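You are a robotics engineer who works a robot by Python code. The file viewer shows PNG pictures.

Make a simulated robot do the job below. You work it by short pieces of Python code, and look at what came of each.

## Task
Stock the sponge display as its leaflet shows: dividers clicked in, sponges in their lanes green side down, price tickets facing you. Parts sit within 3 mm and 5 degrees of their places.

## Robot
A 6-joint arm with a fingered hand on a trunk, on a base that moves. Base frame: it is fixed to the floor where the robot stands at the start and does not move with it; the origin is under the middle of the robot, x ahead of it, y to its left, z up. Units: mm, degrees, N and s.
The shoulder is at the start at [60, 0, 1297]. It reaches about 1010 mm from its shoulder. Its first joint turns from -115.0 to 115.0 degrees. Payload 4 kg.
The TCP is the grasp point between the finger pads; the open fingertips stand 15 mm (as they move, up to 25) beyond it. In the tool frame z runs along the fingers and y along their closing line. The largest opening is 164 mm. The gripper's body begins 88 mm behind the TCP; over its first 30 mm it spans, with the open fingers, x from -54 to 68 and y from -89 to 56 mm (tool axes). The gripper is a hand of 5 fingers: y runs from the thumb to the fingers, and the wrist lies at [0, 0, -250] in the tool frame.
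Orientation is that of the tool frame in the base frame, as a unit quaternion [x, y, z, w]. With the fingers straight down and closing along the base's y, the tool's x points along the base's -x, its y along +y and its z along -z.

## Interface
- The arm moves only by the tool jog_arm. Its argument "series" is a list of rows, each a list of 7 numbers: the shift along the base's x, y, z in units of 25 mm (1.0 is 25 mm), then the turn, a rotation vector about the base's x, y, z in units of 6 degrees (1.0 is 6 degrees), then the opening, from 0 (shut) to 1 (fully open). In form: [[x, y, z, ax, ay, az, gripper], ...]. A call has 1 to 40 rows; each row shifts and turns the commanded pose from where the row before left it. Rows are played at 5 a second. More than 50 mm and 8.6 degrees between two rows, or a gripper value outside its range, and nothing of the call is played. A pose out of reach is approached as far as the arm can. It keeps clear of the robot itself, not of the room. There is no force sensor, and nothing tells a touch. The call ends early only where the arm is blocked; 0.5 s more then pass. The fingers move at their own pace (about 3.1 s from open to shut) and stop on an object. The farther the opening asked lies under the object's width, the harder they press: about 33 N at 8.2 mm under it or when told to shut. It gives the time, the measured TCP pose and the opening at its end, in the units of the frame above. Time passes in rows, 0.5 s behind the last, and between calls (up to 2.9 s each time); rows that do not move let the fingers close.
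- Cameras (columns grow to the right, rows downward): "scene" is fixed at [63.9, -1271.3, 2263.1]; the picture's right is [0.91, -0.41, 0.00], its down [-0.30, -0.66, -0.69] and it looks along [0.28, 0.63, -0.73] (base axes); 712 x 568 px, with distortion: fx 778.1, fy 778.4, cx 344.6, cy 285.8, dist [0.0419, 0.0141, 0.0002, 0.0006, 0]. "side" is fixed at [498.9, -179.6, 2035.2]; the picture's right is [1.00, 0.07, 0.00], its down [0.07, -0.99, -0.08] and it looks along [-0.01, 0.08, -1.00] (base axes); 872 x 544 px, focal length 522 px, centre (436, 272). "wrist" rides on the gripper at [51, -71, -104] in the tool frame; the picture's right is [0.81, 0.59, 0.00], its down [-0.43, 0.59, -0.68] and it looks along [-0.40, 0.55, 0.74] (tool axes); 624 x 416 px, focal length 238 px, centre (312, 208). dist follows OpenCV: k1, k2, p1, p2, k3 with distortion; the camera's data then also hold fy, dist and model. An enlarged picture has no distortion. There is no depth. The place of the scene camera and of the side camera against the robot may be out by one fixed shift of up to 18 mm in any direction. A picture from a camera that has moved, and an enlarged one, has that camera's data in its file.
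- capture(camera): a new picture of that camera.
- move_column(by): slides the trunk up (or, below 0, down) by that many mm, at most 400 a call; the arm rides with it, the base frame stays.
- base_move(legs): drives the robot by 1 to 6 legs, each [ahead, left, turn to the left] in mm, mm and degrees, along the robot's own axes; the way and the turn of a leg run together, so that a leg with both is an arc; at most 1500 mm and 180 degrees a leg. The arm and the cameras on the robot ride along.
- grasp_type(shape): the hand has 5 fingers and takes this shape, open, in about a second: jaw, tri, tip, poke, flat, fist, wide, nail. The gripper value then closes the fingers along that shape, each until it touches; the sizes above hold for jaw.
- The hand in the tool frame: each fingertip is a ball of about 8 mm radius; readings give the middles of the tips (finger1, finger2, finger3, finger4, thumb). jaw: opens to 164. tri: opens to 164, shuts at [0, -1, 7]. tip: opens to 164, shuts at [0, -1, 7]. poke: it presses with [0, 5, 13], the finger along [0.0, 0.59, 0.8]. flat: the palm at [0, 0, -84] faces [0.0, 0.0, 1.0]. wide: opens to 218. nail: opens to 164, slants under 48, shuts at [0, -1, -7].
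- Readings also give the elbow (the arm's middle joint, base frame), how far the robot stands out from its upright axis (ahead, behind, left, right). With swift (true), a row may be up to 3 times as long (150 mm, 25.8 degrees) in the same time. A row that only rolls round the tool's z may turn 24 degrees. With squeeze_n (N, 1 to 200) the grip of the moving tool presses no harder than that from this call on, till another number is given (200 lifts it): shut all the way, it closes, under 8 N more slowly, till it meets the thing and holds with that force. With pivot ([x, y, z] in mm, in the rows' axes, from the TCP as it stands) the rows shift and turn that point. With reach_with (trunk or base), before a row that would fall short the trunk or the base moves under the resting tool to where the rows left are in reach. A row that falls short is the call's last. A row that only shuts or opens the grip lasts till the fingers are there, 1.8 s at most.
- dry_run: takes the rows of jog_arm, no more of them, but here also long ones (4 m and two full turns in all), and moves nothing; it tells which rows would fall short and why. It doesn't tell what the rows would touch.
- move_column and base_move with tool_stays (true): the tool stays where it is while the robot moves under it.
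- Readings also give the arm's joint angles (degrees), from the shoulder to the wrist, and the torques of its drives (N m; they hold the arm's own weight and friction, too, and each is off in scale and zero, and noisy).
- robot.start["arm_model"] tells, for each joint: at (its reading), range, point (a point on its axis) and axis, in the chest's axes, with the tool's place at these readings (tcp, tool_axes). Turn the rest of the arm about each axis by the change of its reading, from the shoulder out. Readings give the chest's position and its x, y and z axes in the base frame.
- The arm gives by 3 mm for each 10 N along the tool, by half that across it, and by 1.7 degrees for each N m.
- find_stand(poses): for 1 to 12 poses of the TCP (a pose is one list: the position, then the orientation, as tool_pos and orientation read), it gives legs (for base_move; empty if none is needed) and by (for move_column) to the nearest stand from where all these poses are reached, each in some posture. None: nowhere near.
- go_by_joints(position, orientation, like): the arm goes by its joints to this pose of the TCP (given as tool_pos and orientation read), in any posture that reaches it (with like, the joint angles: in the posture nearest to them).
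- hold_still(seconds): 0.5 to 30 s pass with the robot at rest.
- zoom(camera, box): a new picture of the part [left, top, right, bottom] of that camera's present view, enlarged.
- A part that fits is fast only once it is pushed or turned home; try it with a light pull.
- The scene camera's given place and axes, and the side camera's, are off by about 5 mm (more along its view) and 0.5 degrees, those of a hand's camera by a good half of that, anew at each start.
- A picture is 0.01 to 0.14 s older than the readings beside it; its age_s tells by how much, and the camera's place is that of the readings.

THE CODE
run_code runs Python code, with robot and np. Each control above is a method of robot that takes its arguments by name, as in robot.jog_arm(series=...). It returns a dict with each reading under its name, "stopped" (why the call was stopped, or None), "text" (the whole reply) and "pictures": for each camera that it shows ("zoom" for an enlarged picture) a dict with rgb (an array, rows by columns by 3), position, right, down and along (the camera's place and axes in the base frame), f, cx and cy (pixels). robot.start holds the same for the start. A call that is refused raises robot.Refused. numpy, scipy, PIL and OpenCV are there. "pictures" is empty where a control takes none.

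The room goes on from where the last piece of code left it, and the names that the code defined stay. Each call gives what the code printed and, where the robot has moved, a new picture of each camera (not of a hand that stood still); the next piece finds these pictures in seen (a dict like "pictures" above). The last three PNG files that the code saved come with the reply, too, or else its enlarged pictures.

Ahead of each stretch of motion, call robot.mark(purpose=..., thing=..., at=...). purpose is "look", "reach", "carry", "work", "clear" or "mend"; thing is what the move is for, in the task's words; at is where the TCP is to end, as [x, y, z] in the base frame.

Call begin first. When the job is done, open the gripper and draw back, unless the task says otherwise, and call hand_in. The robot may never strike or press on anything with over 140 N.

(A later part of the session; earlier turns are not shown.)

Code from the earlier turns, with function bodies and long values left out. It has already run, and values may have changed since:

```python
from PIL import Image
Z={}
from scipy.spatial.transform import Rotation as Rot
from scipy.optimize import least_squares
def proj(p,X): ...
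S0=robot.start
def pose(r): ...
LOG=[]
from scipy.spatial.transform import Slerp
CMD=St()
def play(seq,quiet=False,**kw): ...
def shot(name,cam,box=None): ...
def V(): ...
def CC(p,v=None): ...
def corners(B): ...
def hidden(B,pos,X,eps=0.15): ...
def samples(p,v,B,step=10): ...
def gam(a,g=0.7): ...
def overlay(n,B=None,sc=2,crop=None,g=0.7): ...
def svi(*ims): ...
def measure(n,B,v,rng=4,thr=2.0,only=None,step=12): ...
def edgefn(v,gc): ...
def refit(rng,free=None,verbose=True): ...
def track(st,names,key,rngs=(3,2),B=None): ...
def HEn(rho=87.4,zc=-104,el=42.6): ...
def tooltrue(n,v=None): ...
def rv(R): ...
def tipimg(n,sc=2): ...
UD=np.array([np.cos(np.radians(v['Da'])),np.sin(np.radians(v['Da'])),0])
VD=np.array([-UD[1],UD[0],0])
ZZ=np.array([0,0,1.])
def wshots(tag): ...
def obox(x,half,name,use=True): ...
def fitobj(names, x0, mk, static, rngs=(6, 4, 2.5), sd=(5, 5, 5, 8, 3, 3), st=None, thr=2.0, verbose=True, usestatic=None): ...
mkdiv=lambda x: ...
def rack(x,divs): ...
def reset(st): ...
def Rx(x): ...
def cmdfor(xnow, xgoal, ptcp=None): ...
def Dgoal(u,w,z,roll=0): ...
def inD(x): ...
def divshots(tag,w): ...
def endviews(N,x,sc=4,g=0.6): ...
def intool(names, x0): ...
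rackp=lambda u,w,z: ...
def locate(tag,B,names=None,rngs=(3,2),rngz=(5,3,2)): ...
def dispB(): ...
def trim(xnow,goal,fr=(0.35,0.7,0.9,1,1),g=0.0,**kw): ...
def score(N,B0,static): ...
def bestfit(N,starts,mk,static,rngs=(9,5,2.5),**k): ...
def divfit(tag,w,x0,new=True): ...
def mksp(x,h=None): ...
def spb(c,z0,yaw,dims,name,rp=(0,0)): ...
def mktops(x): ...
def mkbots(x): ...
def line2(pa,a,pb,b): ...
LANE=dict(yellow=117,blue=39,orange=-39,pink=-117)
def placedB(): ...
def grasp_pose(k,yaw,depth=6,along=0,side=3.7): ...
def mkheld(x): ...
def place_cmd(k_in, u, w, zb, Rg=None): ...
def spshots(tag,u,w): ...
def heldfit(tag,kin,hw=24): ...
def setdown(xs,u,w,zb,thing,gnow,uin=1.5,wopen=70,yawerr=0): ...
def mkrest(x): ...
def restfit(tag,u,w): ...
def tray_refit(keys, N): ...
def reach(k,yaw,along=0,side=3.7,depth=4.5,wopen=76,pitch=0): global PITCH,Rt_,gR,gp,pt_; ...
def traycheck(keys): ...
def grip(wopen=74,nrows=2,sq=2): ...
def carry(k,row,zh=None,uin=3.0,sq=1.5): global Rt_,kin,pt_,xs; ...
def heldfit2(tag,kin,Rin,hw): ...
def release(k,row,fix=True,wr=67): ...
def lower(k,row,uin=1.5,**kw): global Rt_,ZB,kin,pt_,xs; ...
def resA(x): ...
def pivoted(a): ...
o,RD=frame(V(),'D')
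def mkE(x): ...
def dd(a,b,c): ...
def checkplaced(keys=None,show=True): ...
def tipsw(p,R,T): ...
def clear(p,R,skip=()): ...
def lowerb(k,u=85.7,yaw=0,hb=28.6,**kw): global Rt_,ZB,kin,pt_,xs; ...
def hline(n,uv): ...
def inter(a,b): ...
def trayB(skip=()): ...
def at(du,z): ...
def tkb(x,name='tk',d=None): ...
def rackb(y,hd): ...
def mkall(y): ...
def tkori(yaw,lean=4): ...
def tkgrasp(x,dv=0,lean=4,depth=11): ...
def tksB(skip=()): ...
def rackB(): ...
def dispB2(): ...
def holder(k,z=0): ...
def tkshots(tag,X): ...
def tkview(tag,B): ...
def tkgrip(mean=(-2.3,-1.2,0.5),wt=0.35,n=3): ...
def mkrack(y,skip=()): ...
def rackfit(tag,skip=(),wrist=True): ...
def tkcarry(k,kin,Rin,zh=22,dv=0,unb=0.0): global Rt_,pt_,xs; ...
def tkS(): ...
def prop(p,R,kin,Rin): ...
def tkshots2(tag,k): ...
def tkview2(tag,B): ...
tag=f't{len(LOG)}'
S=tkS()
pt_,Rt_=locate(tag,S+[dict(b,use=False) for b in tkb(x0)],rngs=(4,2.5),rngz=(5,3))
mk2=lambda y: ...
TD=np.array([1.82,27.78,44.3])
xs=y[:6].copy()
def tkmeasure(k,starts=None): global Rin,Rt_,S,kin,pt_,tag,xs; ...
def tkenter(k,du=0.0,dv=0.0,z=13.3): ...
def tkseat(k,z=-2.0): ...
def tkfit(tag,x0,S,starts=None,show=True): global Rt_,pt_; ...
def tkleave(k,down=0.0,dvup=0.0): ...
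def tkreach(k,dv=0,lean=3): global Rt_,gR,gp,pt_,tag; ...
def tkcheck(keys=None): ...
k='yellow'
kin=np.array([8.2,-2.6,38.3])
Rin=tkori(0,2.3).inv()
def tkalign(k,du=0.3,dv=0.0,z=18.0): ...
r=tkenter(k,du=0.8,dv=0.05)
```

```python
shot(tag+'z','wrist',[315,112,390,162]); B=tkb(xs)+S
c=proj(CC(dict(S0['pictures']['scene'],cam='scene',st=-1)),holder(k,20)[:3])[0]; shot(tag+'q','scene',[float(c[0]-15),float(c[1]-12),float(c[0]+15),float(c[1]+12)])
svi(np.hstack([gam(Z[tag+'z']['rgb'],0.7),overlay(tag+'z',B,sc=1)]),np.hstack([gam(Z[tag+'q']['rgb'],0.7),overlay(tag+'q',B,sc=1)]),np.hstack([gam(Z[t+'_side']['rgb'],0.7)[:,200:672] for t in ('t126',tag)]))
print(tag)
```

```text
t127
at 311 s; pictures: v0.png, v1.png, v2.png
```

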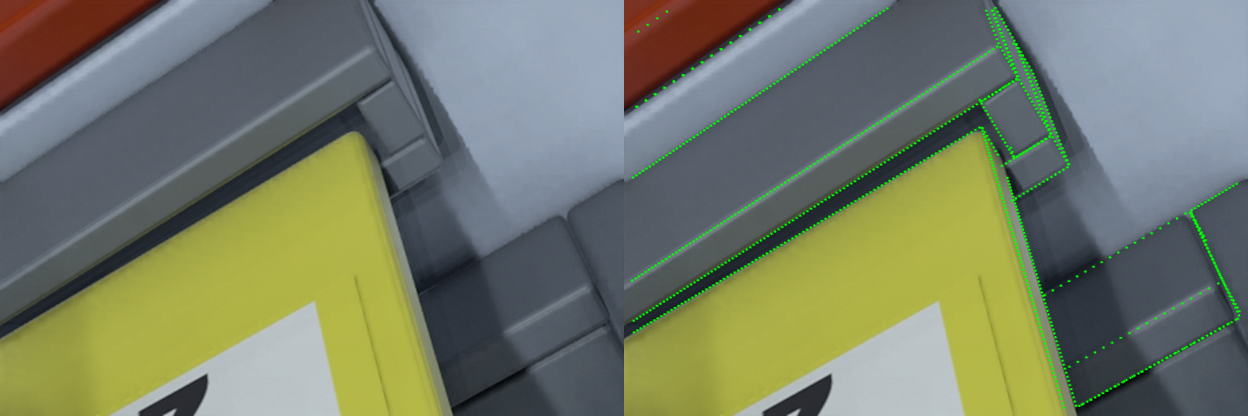

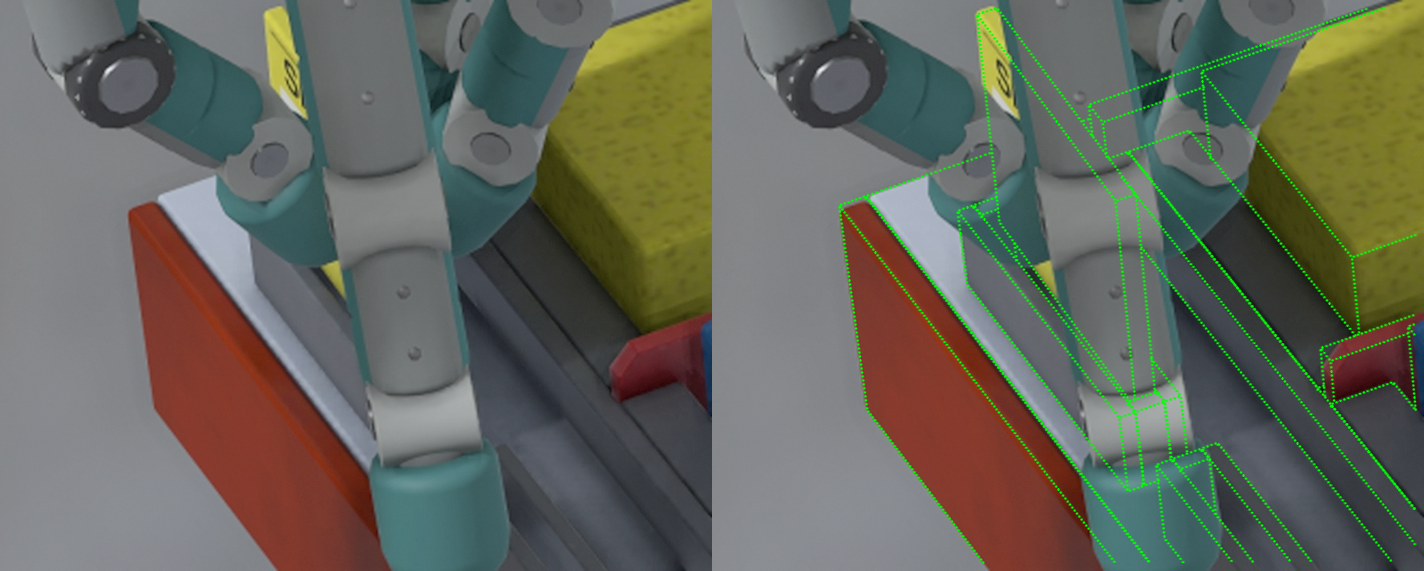

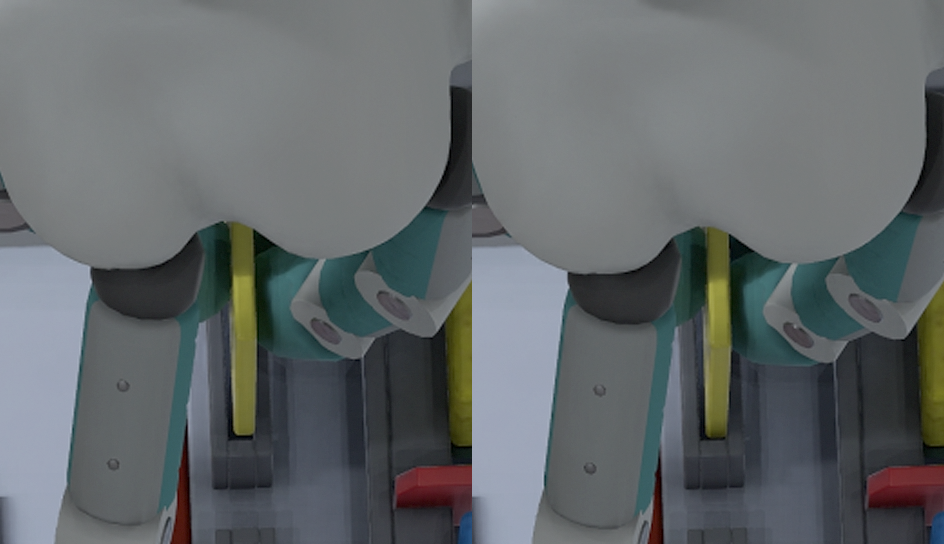

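```python
goal=xs.copy(); goal[:3]+=-UD*1.05-VD*0.1; goal[5]+=0.9; goal[3]-=0.7
pc,Rc=cmdfor(xs,goal,pt_); R1=cmdfor(xs,np.r_[goal[:3],xs[3],goal[4:]],pt_)
r=play([(R1[0]+ZZ*0.7,R1[1],0.0),(R1[0]+ZZ*0.2,R1[1],0.0),(pc-ZZ*2,Rc,0.0),(pc-ZZ*4,Rc,0.0)],quiet=True); tkmeasure(k)
```

```text
meas-cmd [-3.31 -0.5   0.23] [-0.14  0.01 -0.15] rows 4 open 0.4
cam corr [ 2.2   1.18  0.04  0.1  -0.09  0.11] n 435 med 0.73 true-cmd [-2.93 -1.69 -0.45] [ 0.03  0.03 -0.22]
carried over [-170.48  117.5     9.33    0.77    0.72    0.03]
scores [256, 256, 255, 254, 254, 254, 250, 238, 188, 108, 70]
in D [-169.62  116.69   10.32    0.25   -2.1     0.04] in tool [ 9.15 -2.01 36.62] true-cmd [-2.39 -2.12 -1.16] side score 55
bottom corners [[-0.35, -28.31, 10.2], [-0.4, 27.69, 10.45]]
[[89.9, -29.8, 5.0], [5.3, 8.4, 7.5], [-6.1, 6.8, 7.9], [-88.1, -29.3, 4.3], [-0.4, -6.7, 5.8]] [-0.05, -15.59, 0.82, -7.58, -0.01, 0.07, 0.04]
at 312 s; pictures: scene, wrist, side, v0.png
```

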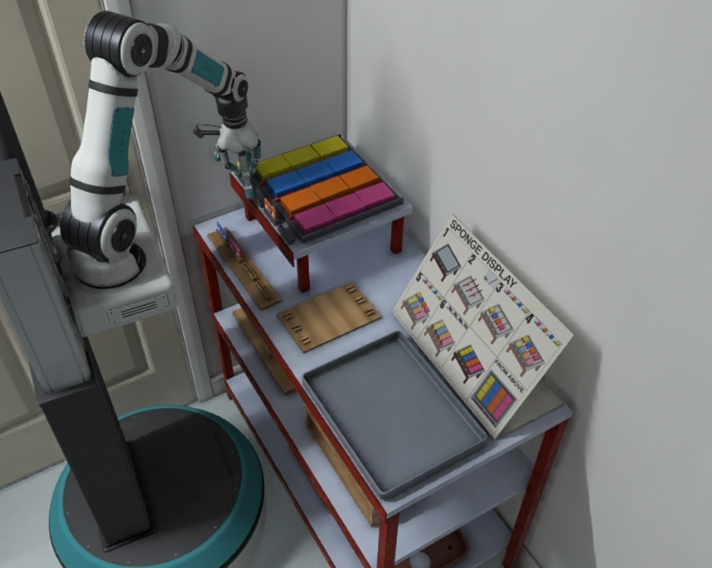

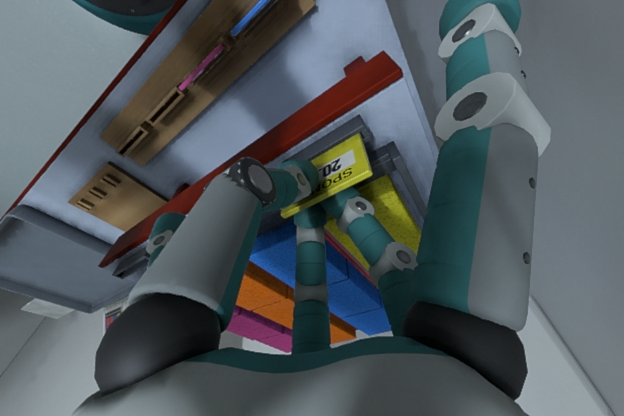

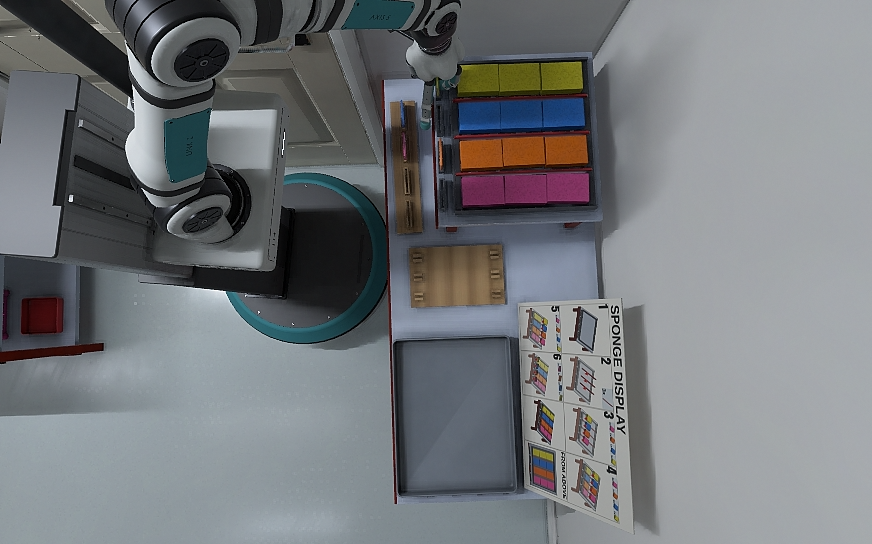

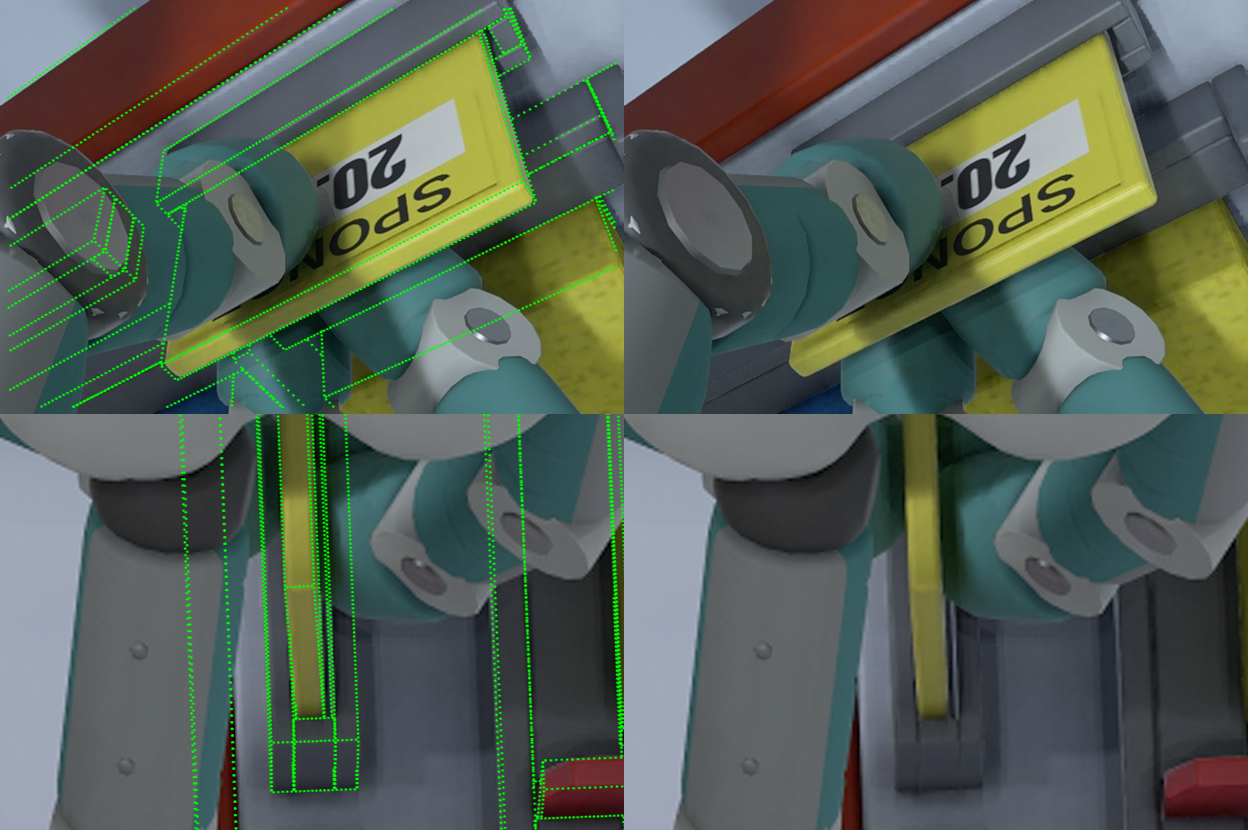

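```python
def tkseat(k,z=-1.0):
    e=inD(xs); utop=e[0]+32*np.radians(e[4]); d=UD*(V()['tu']+0.1-utop)*0.8+VD*(LANE[k]-e[1])*0.8+ZZ*(z-e[2]); p0=CMD.p.copy(); print('seat',d@RD)
    robot.mark(purpose='carry',thing=k+' price ticket',at=[float(x) for x in p0+d])
    return play([(p0+d*[a,a,b],CMD.R,0.0) for a,b in ((.6,.25),(1,.6),(1,.88),(1,1))],quiet=True)
rackfit(tag,('orange','yellow'))
r=tkseat(k); print(r['joint torques'])
tkleave(k,dvup=-4)
k='blue'; tkreach(k,dv=-4); out=tkcheck(['yellow']); Image.fromarray(out[0]).save('v1.png')
```

```text
scores [803, 800, 800, 800, 800, 800, 430]
fit [401.72 156.68   7.77] sd [0.01 0.03 0.01] cam [] {'t128_r0': 355, 't128_r1': 383, 't128_r2': 301, 't128_r3': 269} med 0.44
rack moved [-0.72 -0.18 -0.11]
seat [  1.32   0.25 -11.32]
  meas-cmd [-3.5  -1.39  0.25] [-0.14  0.01 -0.15] rows 4 open 0.1
[0.06, -15.4, 0.68, -7.23, 0.03, -0.13, 0.03]
  meas-cmd [-3.64 -1.82  1.85] [-0.14  0.01 -0.15] rows 4 open 25.0
  meas-cmd [-2.77  0.57  0.09] [-0.44 -0.2   0.17] rows 10 open 25.0
cam corr [ 0.24  0.97  0.81 -0.03 -0.    0.08] n 262 med 0.48 true-cmd [-3.31 -1.78  1.86] [-0.21 -0.29  0.21]
[[112.5, -36.6, -10.5], [12.1, 16.1, 6.3], [-12.1, 15.9, 7.9], [-111.4, -35.6, -9.8], [0.9, -20.4, 6.1]] [-44.8, 32.5, 0.0, 125.6, -6.5, 19.6, 42.9]
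scores [65, 55, 52, 38, 33]
fit [467.32 289.62 959.63  -0.16   0.59   6.15] sd [0.08 0.19 0.1  0.29 0.12 0.06] cam [] {'k131yellowscene': 55, 'k131yellowside': 59} med 0.34
yellow ticket in D [-0.2  -0.53 -1.11 -0.16  0.59 -0.21]
at 318 s; pictures: scene, wrist, side, v0.png, v1.png
```

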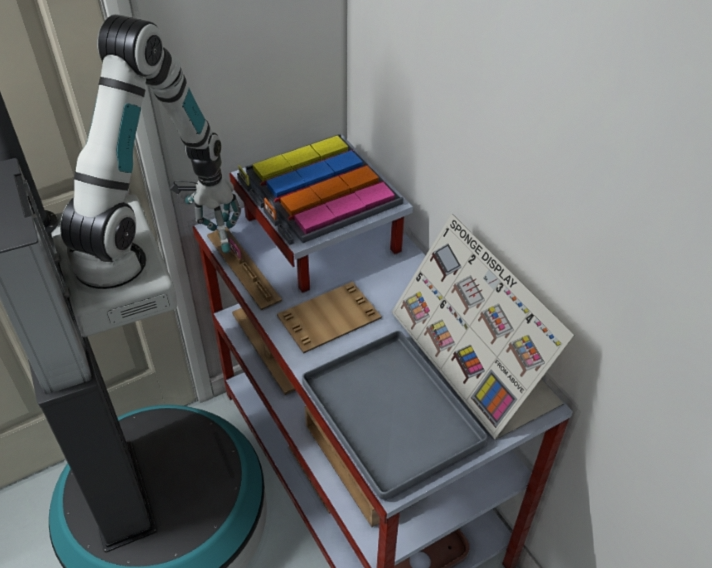

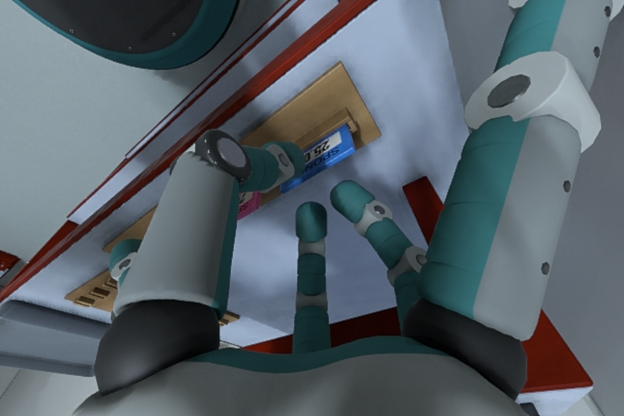

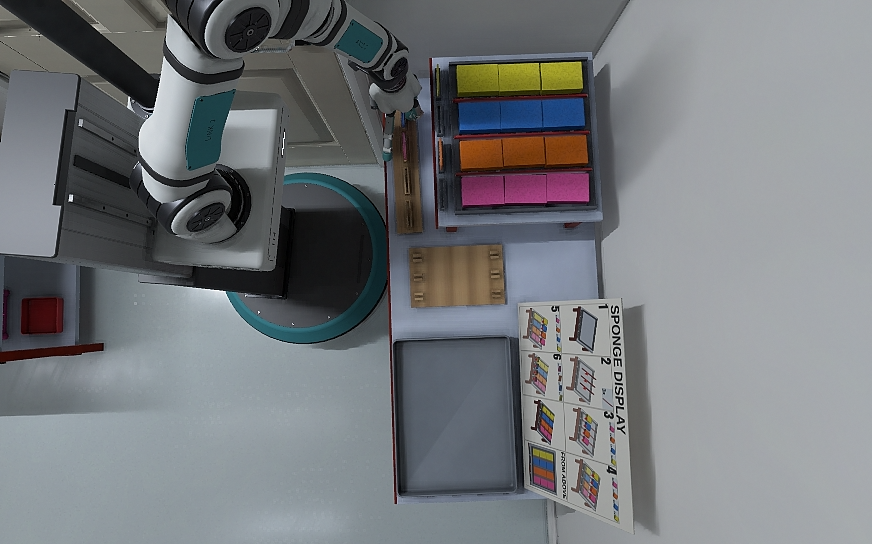

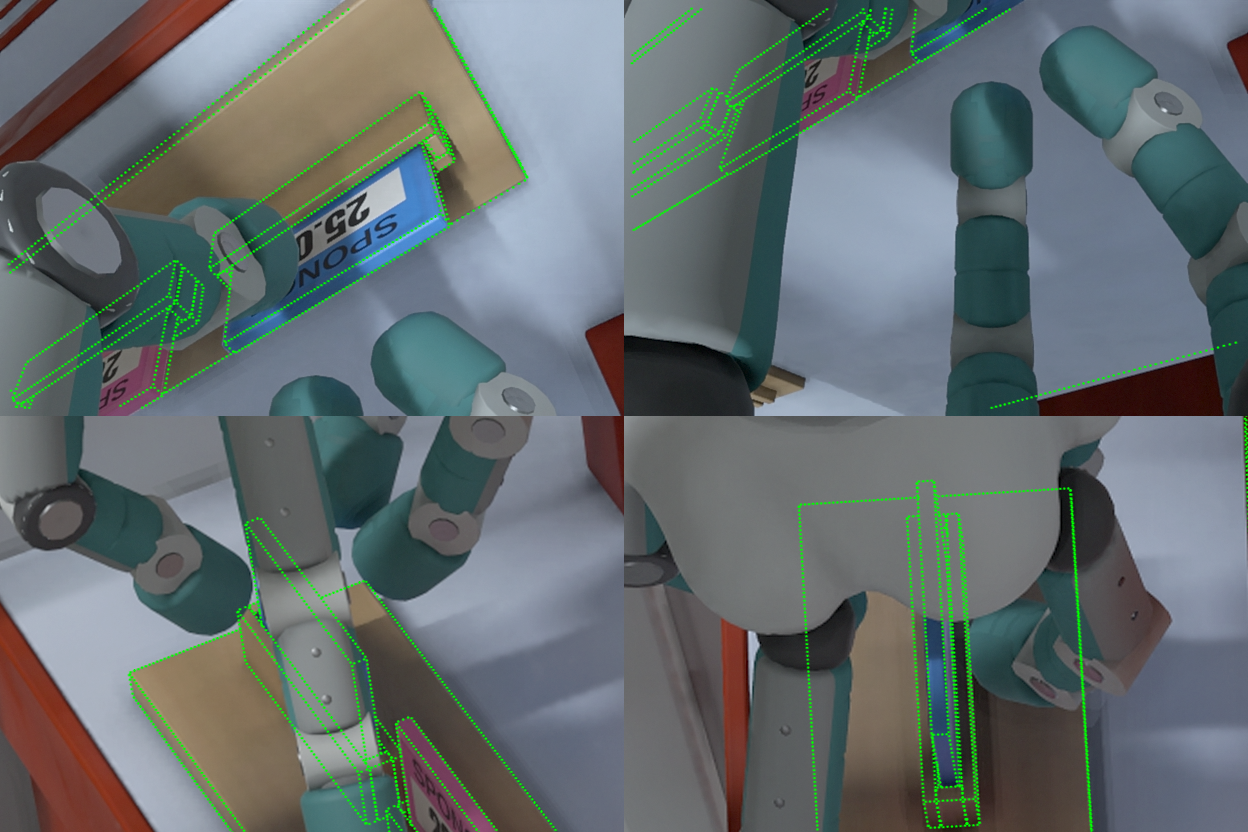

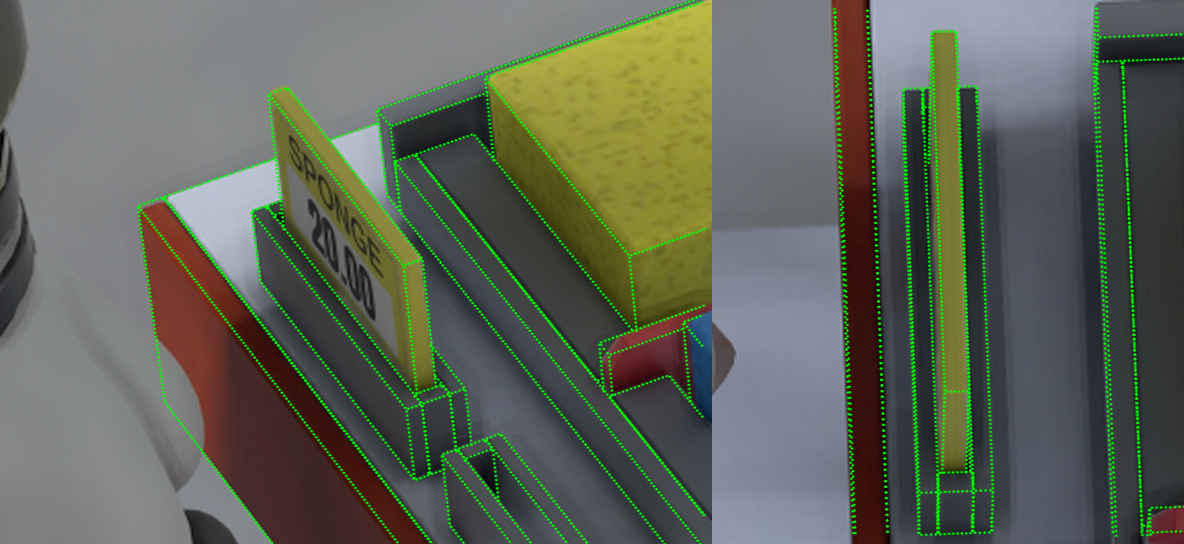

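```python
r=tkgrip(mean=(-3.3,-1.5,0.8),wt=0.5)
assert r['opening']<5
kin=np.array([4.5,-2.3,38.0]); Rin=tkori(0,2.4).inv()
tkcarry(k,kin,Rin,zh=21.5,dv=0.8)
tkmeasure(k)
```

```text
meas-cmd [-2.28  0.03 -0.17] [-0.44 -0.2   0.17] rows 7 open 0.9
[[102.7, -32.8, -2.6], [7.2, 6.6, 7.1], [-5.5, 6.7, 8.2], [-101.7, -32.3, -2.5], [-0.2, -8.7, 6.3]]
  meas-cmd [-2.92 -0.44 -0.3 ] [-0.53 -0.15  0.11] rows 14 open 0.8
[[89.6, -28.8, 4.8], [6.9, 5.8, 7.2], [-4.3, 5.2, 8.6], [-88.3, -28.8, 5.1], [-0.3, -9.7, 7.0]] [-30.7, 16.4, 0.0, 119.6, -2.1, 41.9, 25.8]
cam corr [ 0.91  0.75 -0.66  0.07  0.08 -0.03] n 758 med 0.65 true-cmd [-2.2  -2.28 -0.41] [-0.33 -0.25  0.05]
carried over [-169.19   37.75   21.06   -0.37    0.08    0.04]
scores [169, 131, 117, 96, 92, 85, 75, 75, 71, 71, 69]
in D [-168.65   38.42   15.71    2.98    1.5    -1.56] in tool [ 5.27 -2.26 42.72] true-cmd [-1.95 -2.33 -1.04] side score 30
bottom corners [[-0.21, -28.53, 14.26], [1.39, 27.37, 17.17]]
[[89.6, -28.8, 4.8], [6.9, 5.8, 7.2], [-4.3, 5.2, 8.6], [-88.3, -28.8, 5.1], [-0.3, -9.7, 7.0]] [0.39, -14.83, 0.62, -7.52, -0.11, -0.04, 0.01]
at 324 s; pictures: scene, wrist, side, v0.png
```

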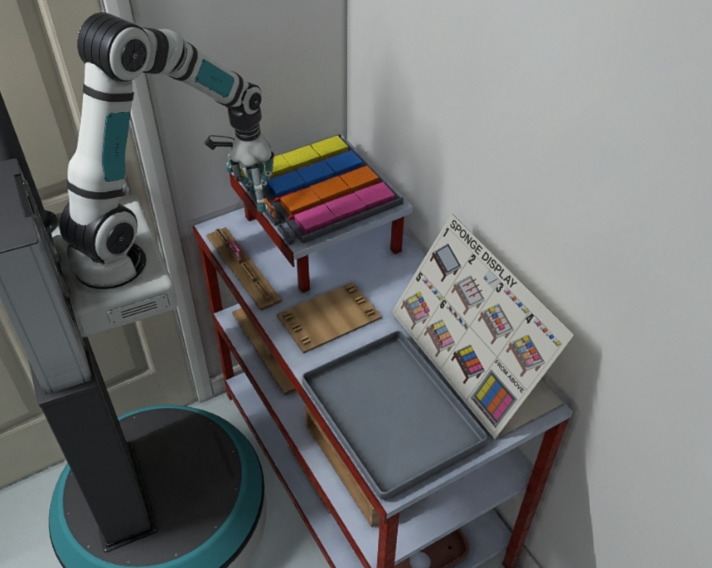

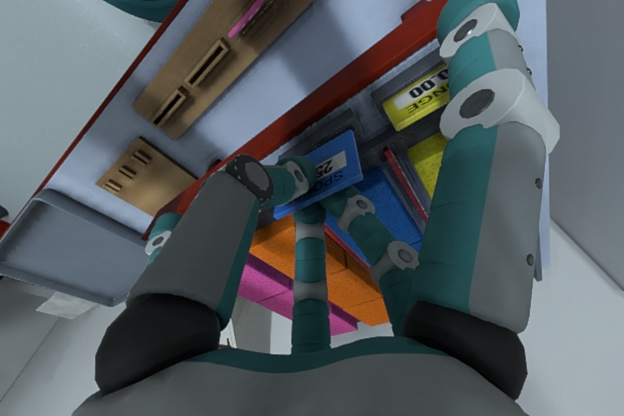

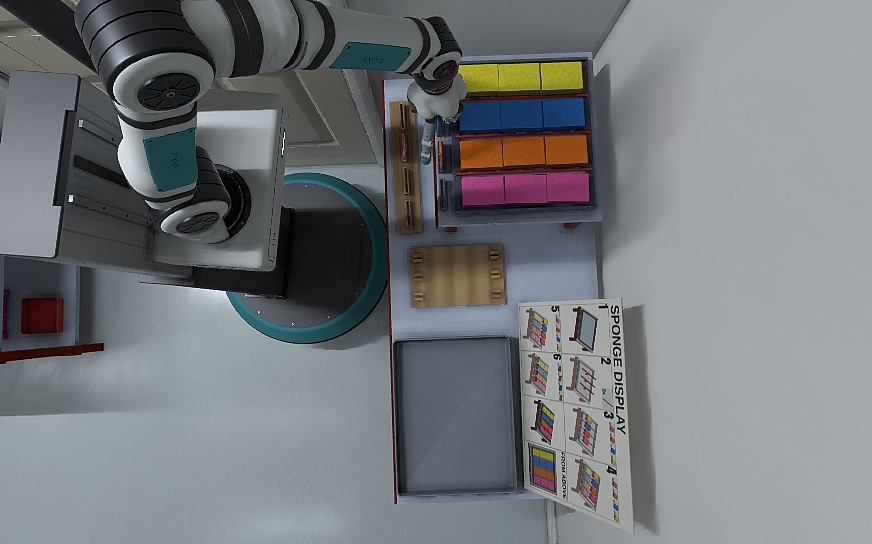

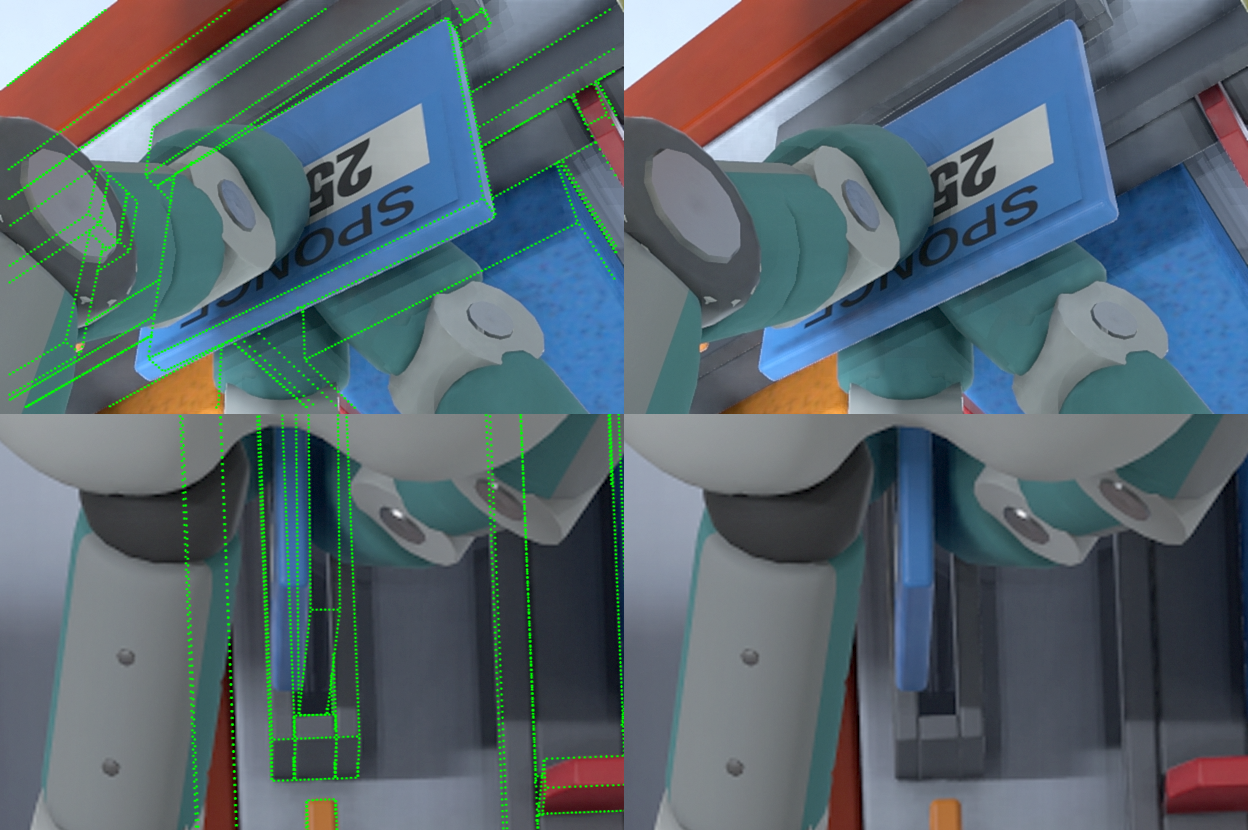

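```python
obs=[(tag+'_s2',(0,-1,1),(416,236)),(tag+'_s2',(0,-1,0),(411,340)),(tag+'e',(-1,-1,1),(134,366)),(tag+'e',(1,-1,1),(150,382)),(tag+'e',(1,1,1),(495,216)),(tag+'e',(-1,1,0),(450,17))]
reset(Z[tag]['st']); x0=prop(*pose(LOG[-1]),np.array([4.5,-2.3,38.0]),tkori(0,2.4).inv())
pt_,Rt_=locate(tag,S+[dict(b,use=False) for b in tkb(x0)],rngs=(4,2.5),rngz=(5,3))
def resT(x):
    r=[]
    for n,c,uv in obs:
        X=x[:3]+Rx(x).apply(np.array(c)*TD); r+=list(proj(CC(n),X)[0]-np.array(uv))
    return np.array(r)
s=least_squares(resT,x0); print(inD(s.x),np.abs(s.fun).max())
xs=tkfit(tag,s.x,S,starts=[[0]*6,[0,0,-.7,0,0,0],[0,0,.7,0,0,0],[-.4,0,0,0,0,0],[0,0,0,0,0,1],[0,0,0,0,0,-1]]); kin=Rt_.inv().apply(xs[:3]-pt_); Rin=Rt_.inv()*Rx(xs)
```

```text
cam corr [ 0.91  0.75 -0.66  0.07  0.08 -0.03] n 758 med 0.65 true-cmd [-2.2  -2.28 -0.41] [-0.33 -0.25  0.05]
[-171.84   39.61   21.63    3.04    0.2    -1.41] 2.502672113147298
scores [190, 189, 188, 188, 185, 185]
in D [-171.58   39.04   21.48    2.14    0.43   -1.75] in tool [ 5.83 -4.7  37.43] true-cmd [-2.15 -2.27 -0.45] side score 39
bottom corners [[-3.2, -27.92, 20.43], [-1.47, 28.01, 22.53]]
at 324 s; pictures: v0.png
```

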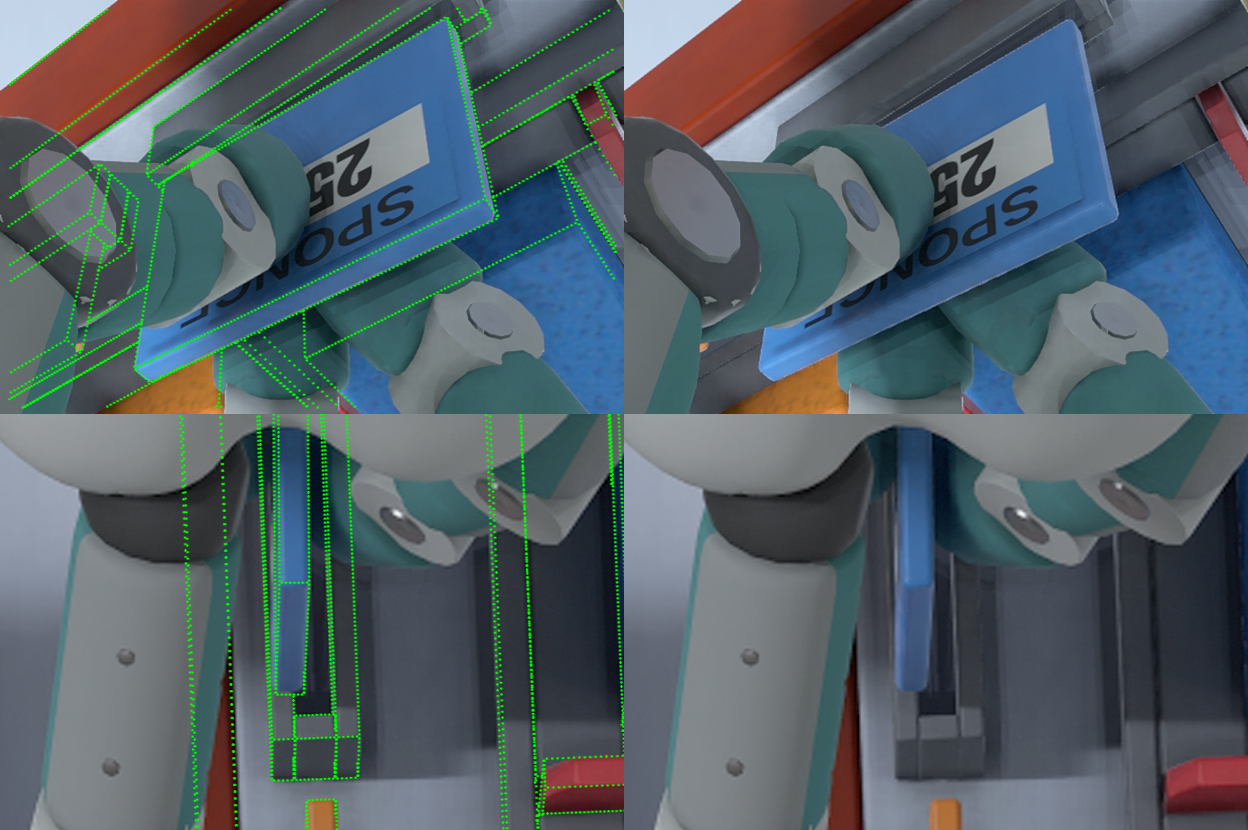

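```python
xs[3]=2.4; xs[5]+=0.1
r=tkalign(k,du=0.15,z=18.3); tkmeasure(k)
```

```text
meas-cmd [-4.29 -0.43 -0.54] [ 0.03 -0.07 -0.12] rows 3 open 0.8
cam corr [ 0.91  1.25 -0.98  0.    0.06  0.07] n 723 med 0.76 true-cmd [-3.18 -2.01 -0.39] [ 0.01  0.13 -0.08]
carried over [-170.07   39.73   18.4     0.27   -0.02   -0.18]
scores [189, 188, 185, 184, 183, 179, 179, 178, 171, 170, 112]
in D [-169.59   40.71   17.66    0.2     0.02   -0.15] in tool [ 6.79 -4.32 37.98] true-cmd [-3.16 -1.74 -0.52] side score 48
bottom corners [[-0.42, -26.29, 17.56], [-0.28, 29.71, 17.76]]
[[89.6, -28.8, 4.8], [6.9, 5.8, 7.2], [-4.3, 5.2, 8.6], [-88.3, -28.8, 5.1], [-0.3, -9.7, 7.0]] [0.16, -14.2, 0.86, -7.43, -0.11, -0.11, 0.02]
at 325 s; pictures: scene, wrist, side, v0.png
```

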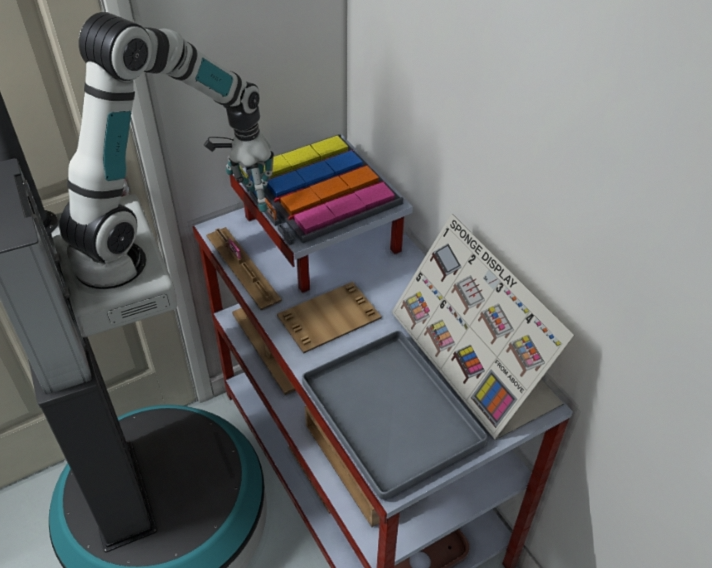

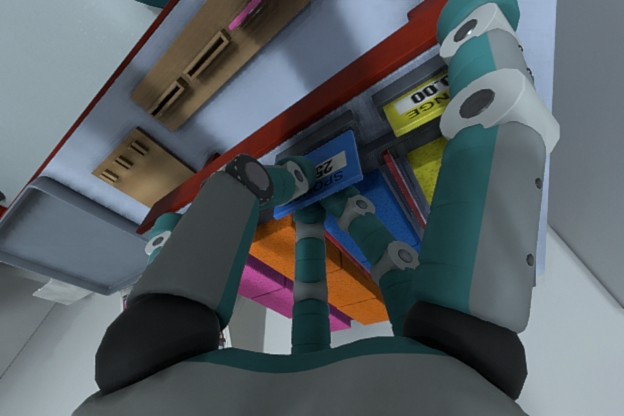

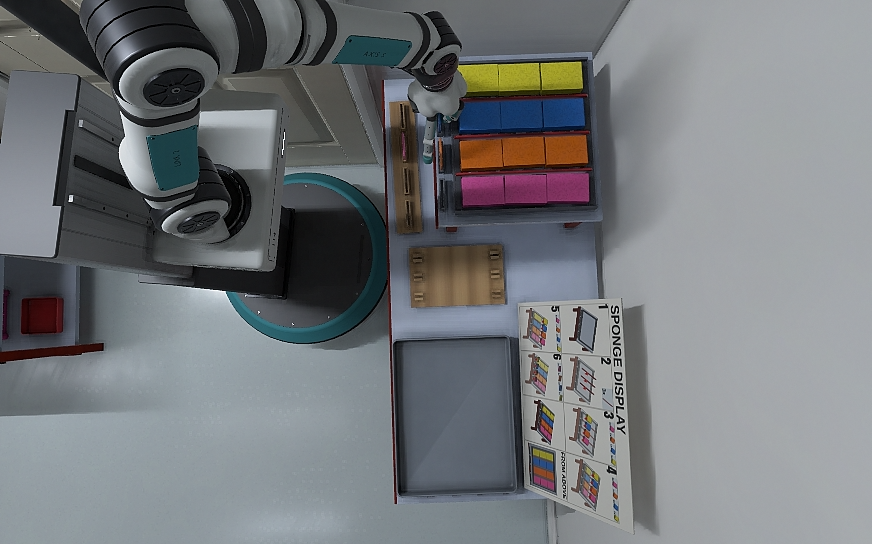

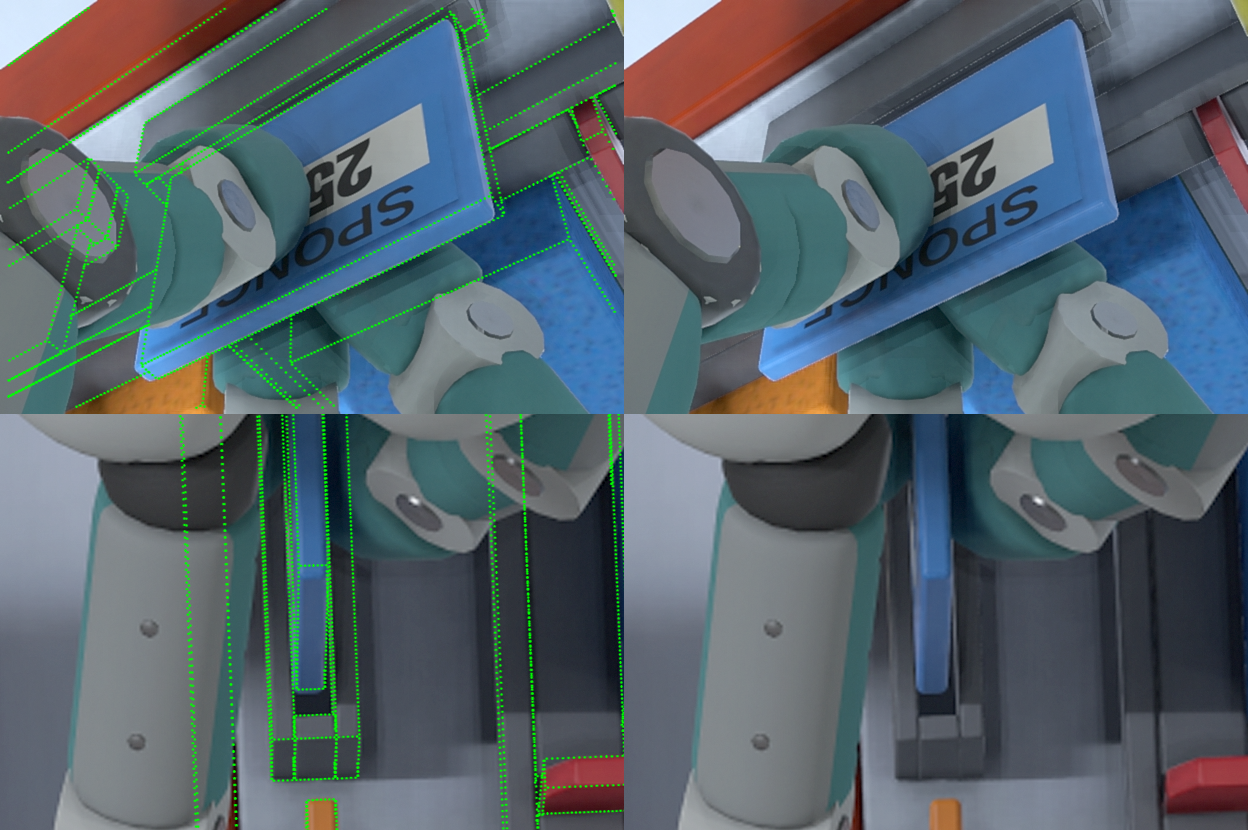

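```python
xs=Dgoal(-170.05,39.75,18.4); xs[3]=0.27; xs[5]+=-0.18
kin=Rt_.inv().apply(xs[:3]-pt_); Rin=Rt_.inv()*Rx(xs)
r=tkenter(k,du=-0.25,dv=0.05,z=13.0); tkmeasure(k,starts=[[0]*6,[-.4,0,0,0,0,0],[.4,0,0,0,0,0],[0,0,1,0,0,0],[0,0,1.5,2,0,0],[0,0,1.5,-2,0,0]])
```

```text
meas-cmd [-3.52 -1.39 -0.35] [-0.31 -0.25 -0.31] rows 4 open 0.8
cam corr [ 2.43  0.44 -1.07 -0.02  0.07  0.08] n 735 med 0.76 true-cmd [-2.36 -1.93 -0.87] [-0.23 -0.18 -0.13]
carried over [-168.73   38.77   12.65    0.15    0.01    0.19]
scores [175, 169, 169, 168, 163, 160]
in D [-169.16   38.92   12.09    0.07    0.82   -0.31] in tool [ 6.12 -5.71 37.01] true-cmd [-1.82 -1.97 -1.62] side score 53
bottom corners [[-0.07, -28.08, 12.05], [0.24, 27.92, 12.12]]
[[89.6, -28.8, 4.8], [6.9, 5.8, 7.2], [-5.5, 4.9, 9.0], [-88.3, -28.8, 5.1], [-0.3, -9.7, 7.0]] [0.17, -14.43, 0.9, -7.31, -0.1, -0.08, 0.03]
at 326 s; pictures: scene, wrist, side, v0.png
```

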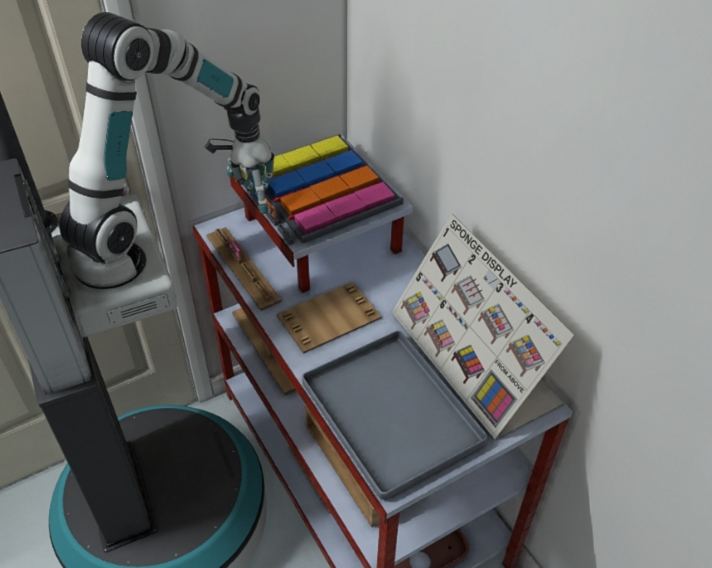

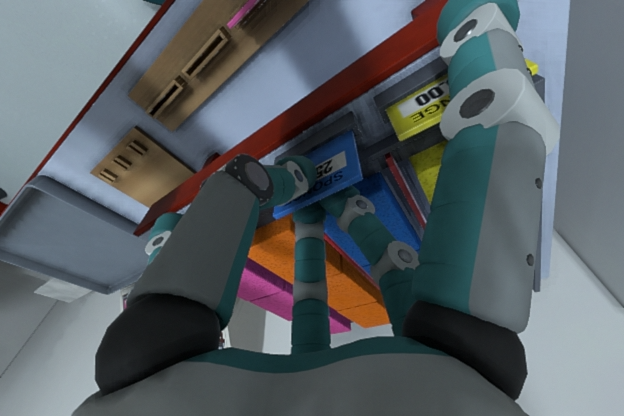

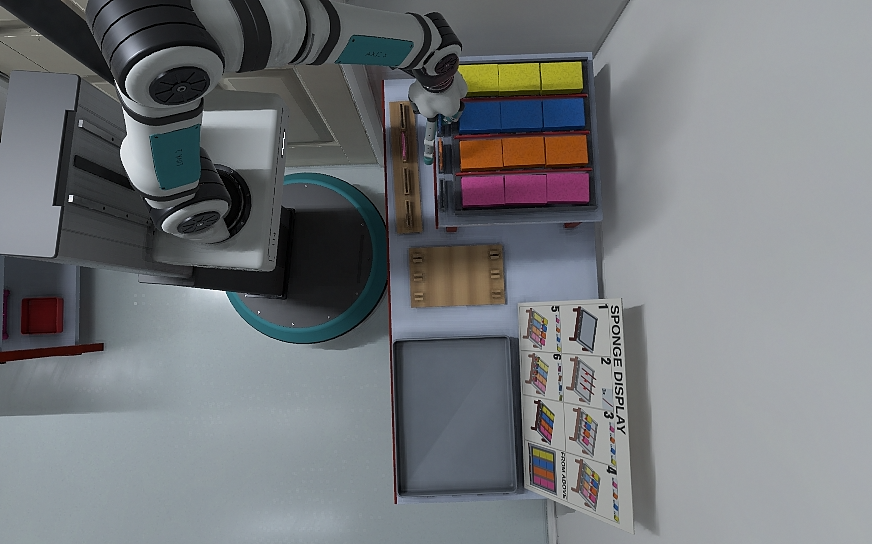

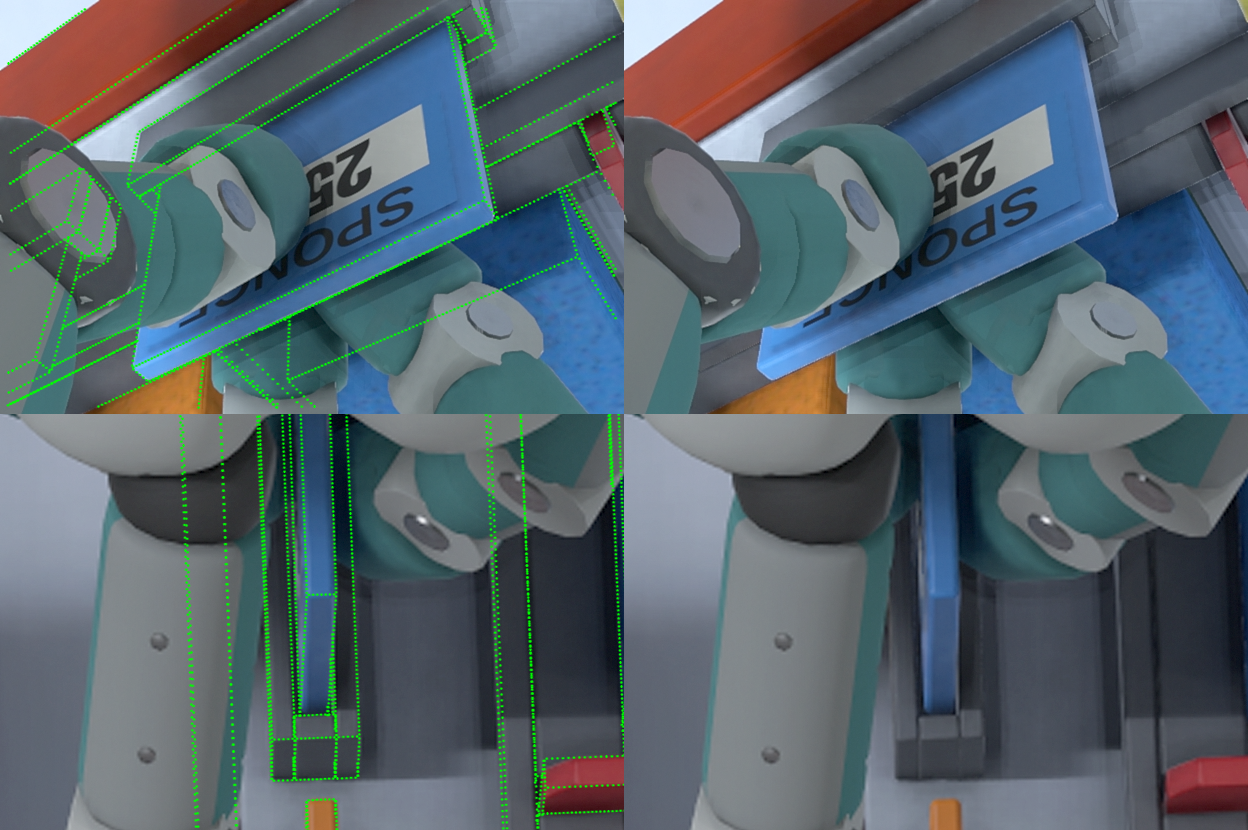

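```python
rackfit(tag,('orange','yellow','blue')); rackfit(tag,('orange','yellow','blue'))
r=tkseat(k,z=-1.3); print(r['joint torques'])
tkleave(k)
k='pink'; tkreach(k,dv=0); out=tkcheck(['blue']); Image.fromarray(out[0]).save('v1.png')
```

```text
scores [776, 776, 776, 776, 776, 410, 333]
fit [400.46 156.81   8.05] sd [0.01 0.03 0.01] cam [] {'t135_r0': 335, 't135_r1': 383, 't135_r2': 281, 't135_r3': 269} med 0.39
rack moved [-1.26  0.13  0.28]
scores [775, 775, 775, 775, 775, 773, 773]
fit [400.46 156.81   8.05] sd [0.01 0.03 0.01] cam [] {'t135_r0': 327, 't135_r1': 384, 't135_r2': 280, 't135_r3': 265} med 0.39
rack moved [0. 0. 0.]
seat [ -0.35   0.06 -13.39]
  meas-cmd [-2.67 -1.62 -0.96] [-0.32 -0.09 -0.15] rows 4 open 0.8
[0.75, -15.41, 0.67, -7.1, -0.03, 0.03, -0.11]
  meas-cmd [-4.47  0.08  0.74] [-0.24 -0.17 -0.15] rows 4 open 23.8
  meas-cmd [-3.63 -1.72  0.49] [-0.19 -0.26 -0.11] rows 10 open 23.8
cam corr [-1.16  1.16  0.62 -0.09  0.03  0.08] n 541 med 0.55 true-cmd [-3.58 -2.29  0.86] [-0.11 -0.27 -0.06]
[[111.8, -35.3, -10.1], [11.7, 15.5, 5.1], [-12.5, 15.6, 6.7], [-113.3, -36.9, -11.3], [-0.3, -19.7, 7.7]] [-35.7, 29.3, 0.0, 132.9, -6.4, 15.1, 33.8]
scores [68, 66, 52, 50, 34]
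fit [476.18 212.16 960.21   0.4    0.53   6.  ] sd [0.06 0.16 0.09 0.24 0.1  0.06] cam [] {'k138bluescene': 43, 'k138blueside': 68} med 0.37
blue ticket in D [ 0.02 -0.49 -0.53  0.4   0.53 -0.37]
at 332 s; pictures: scene, wrist, side, v0.png, v1.png
```

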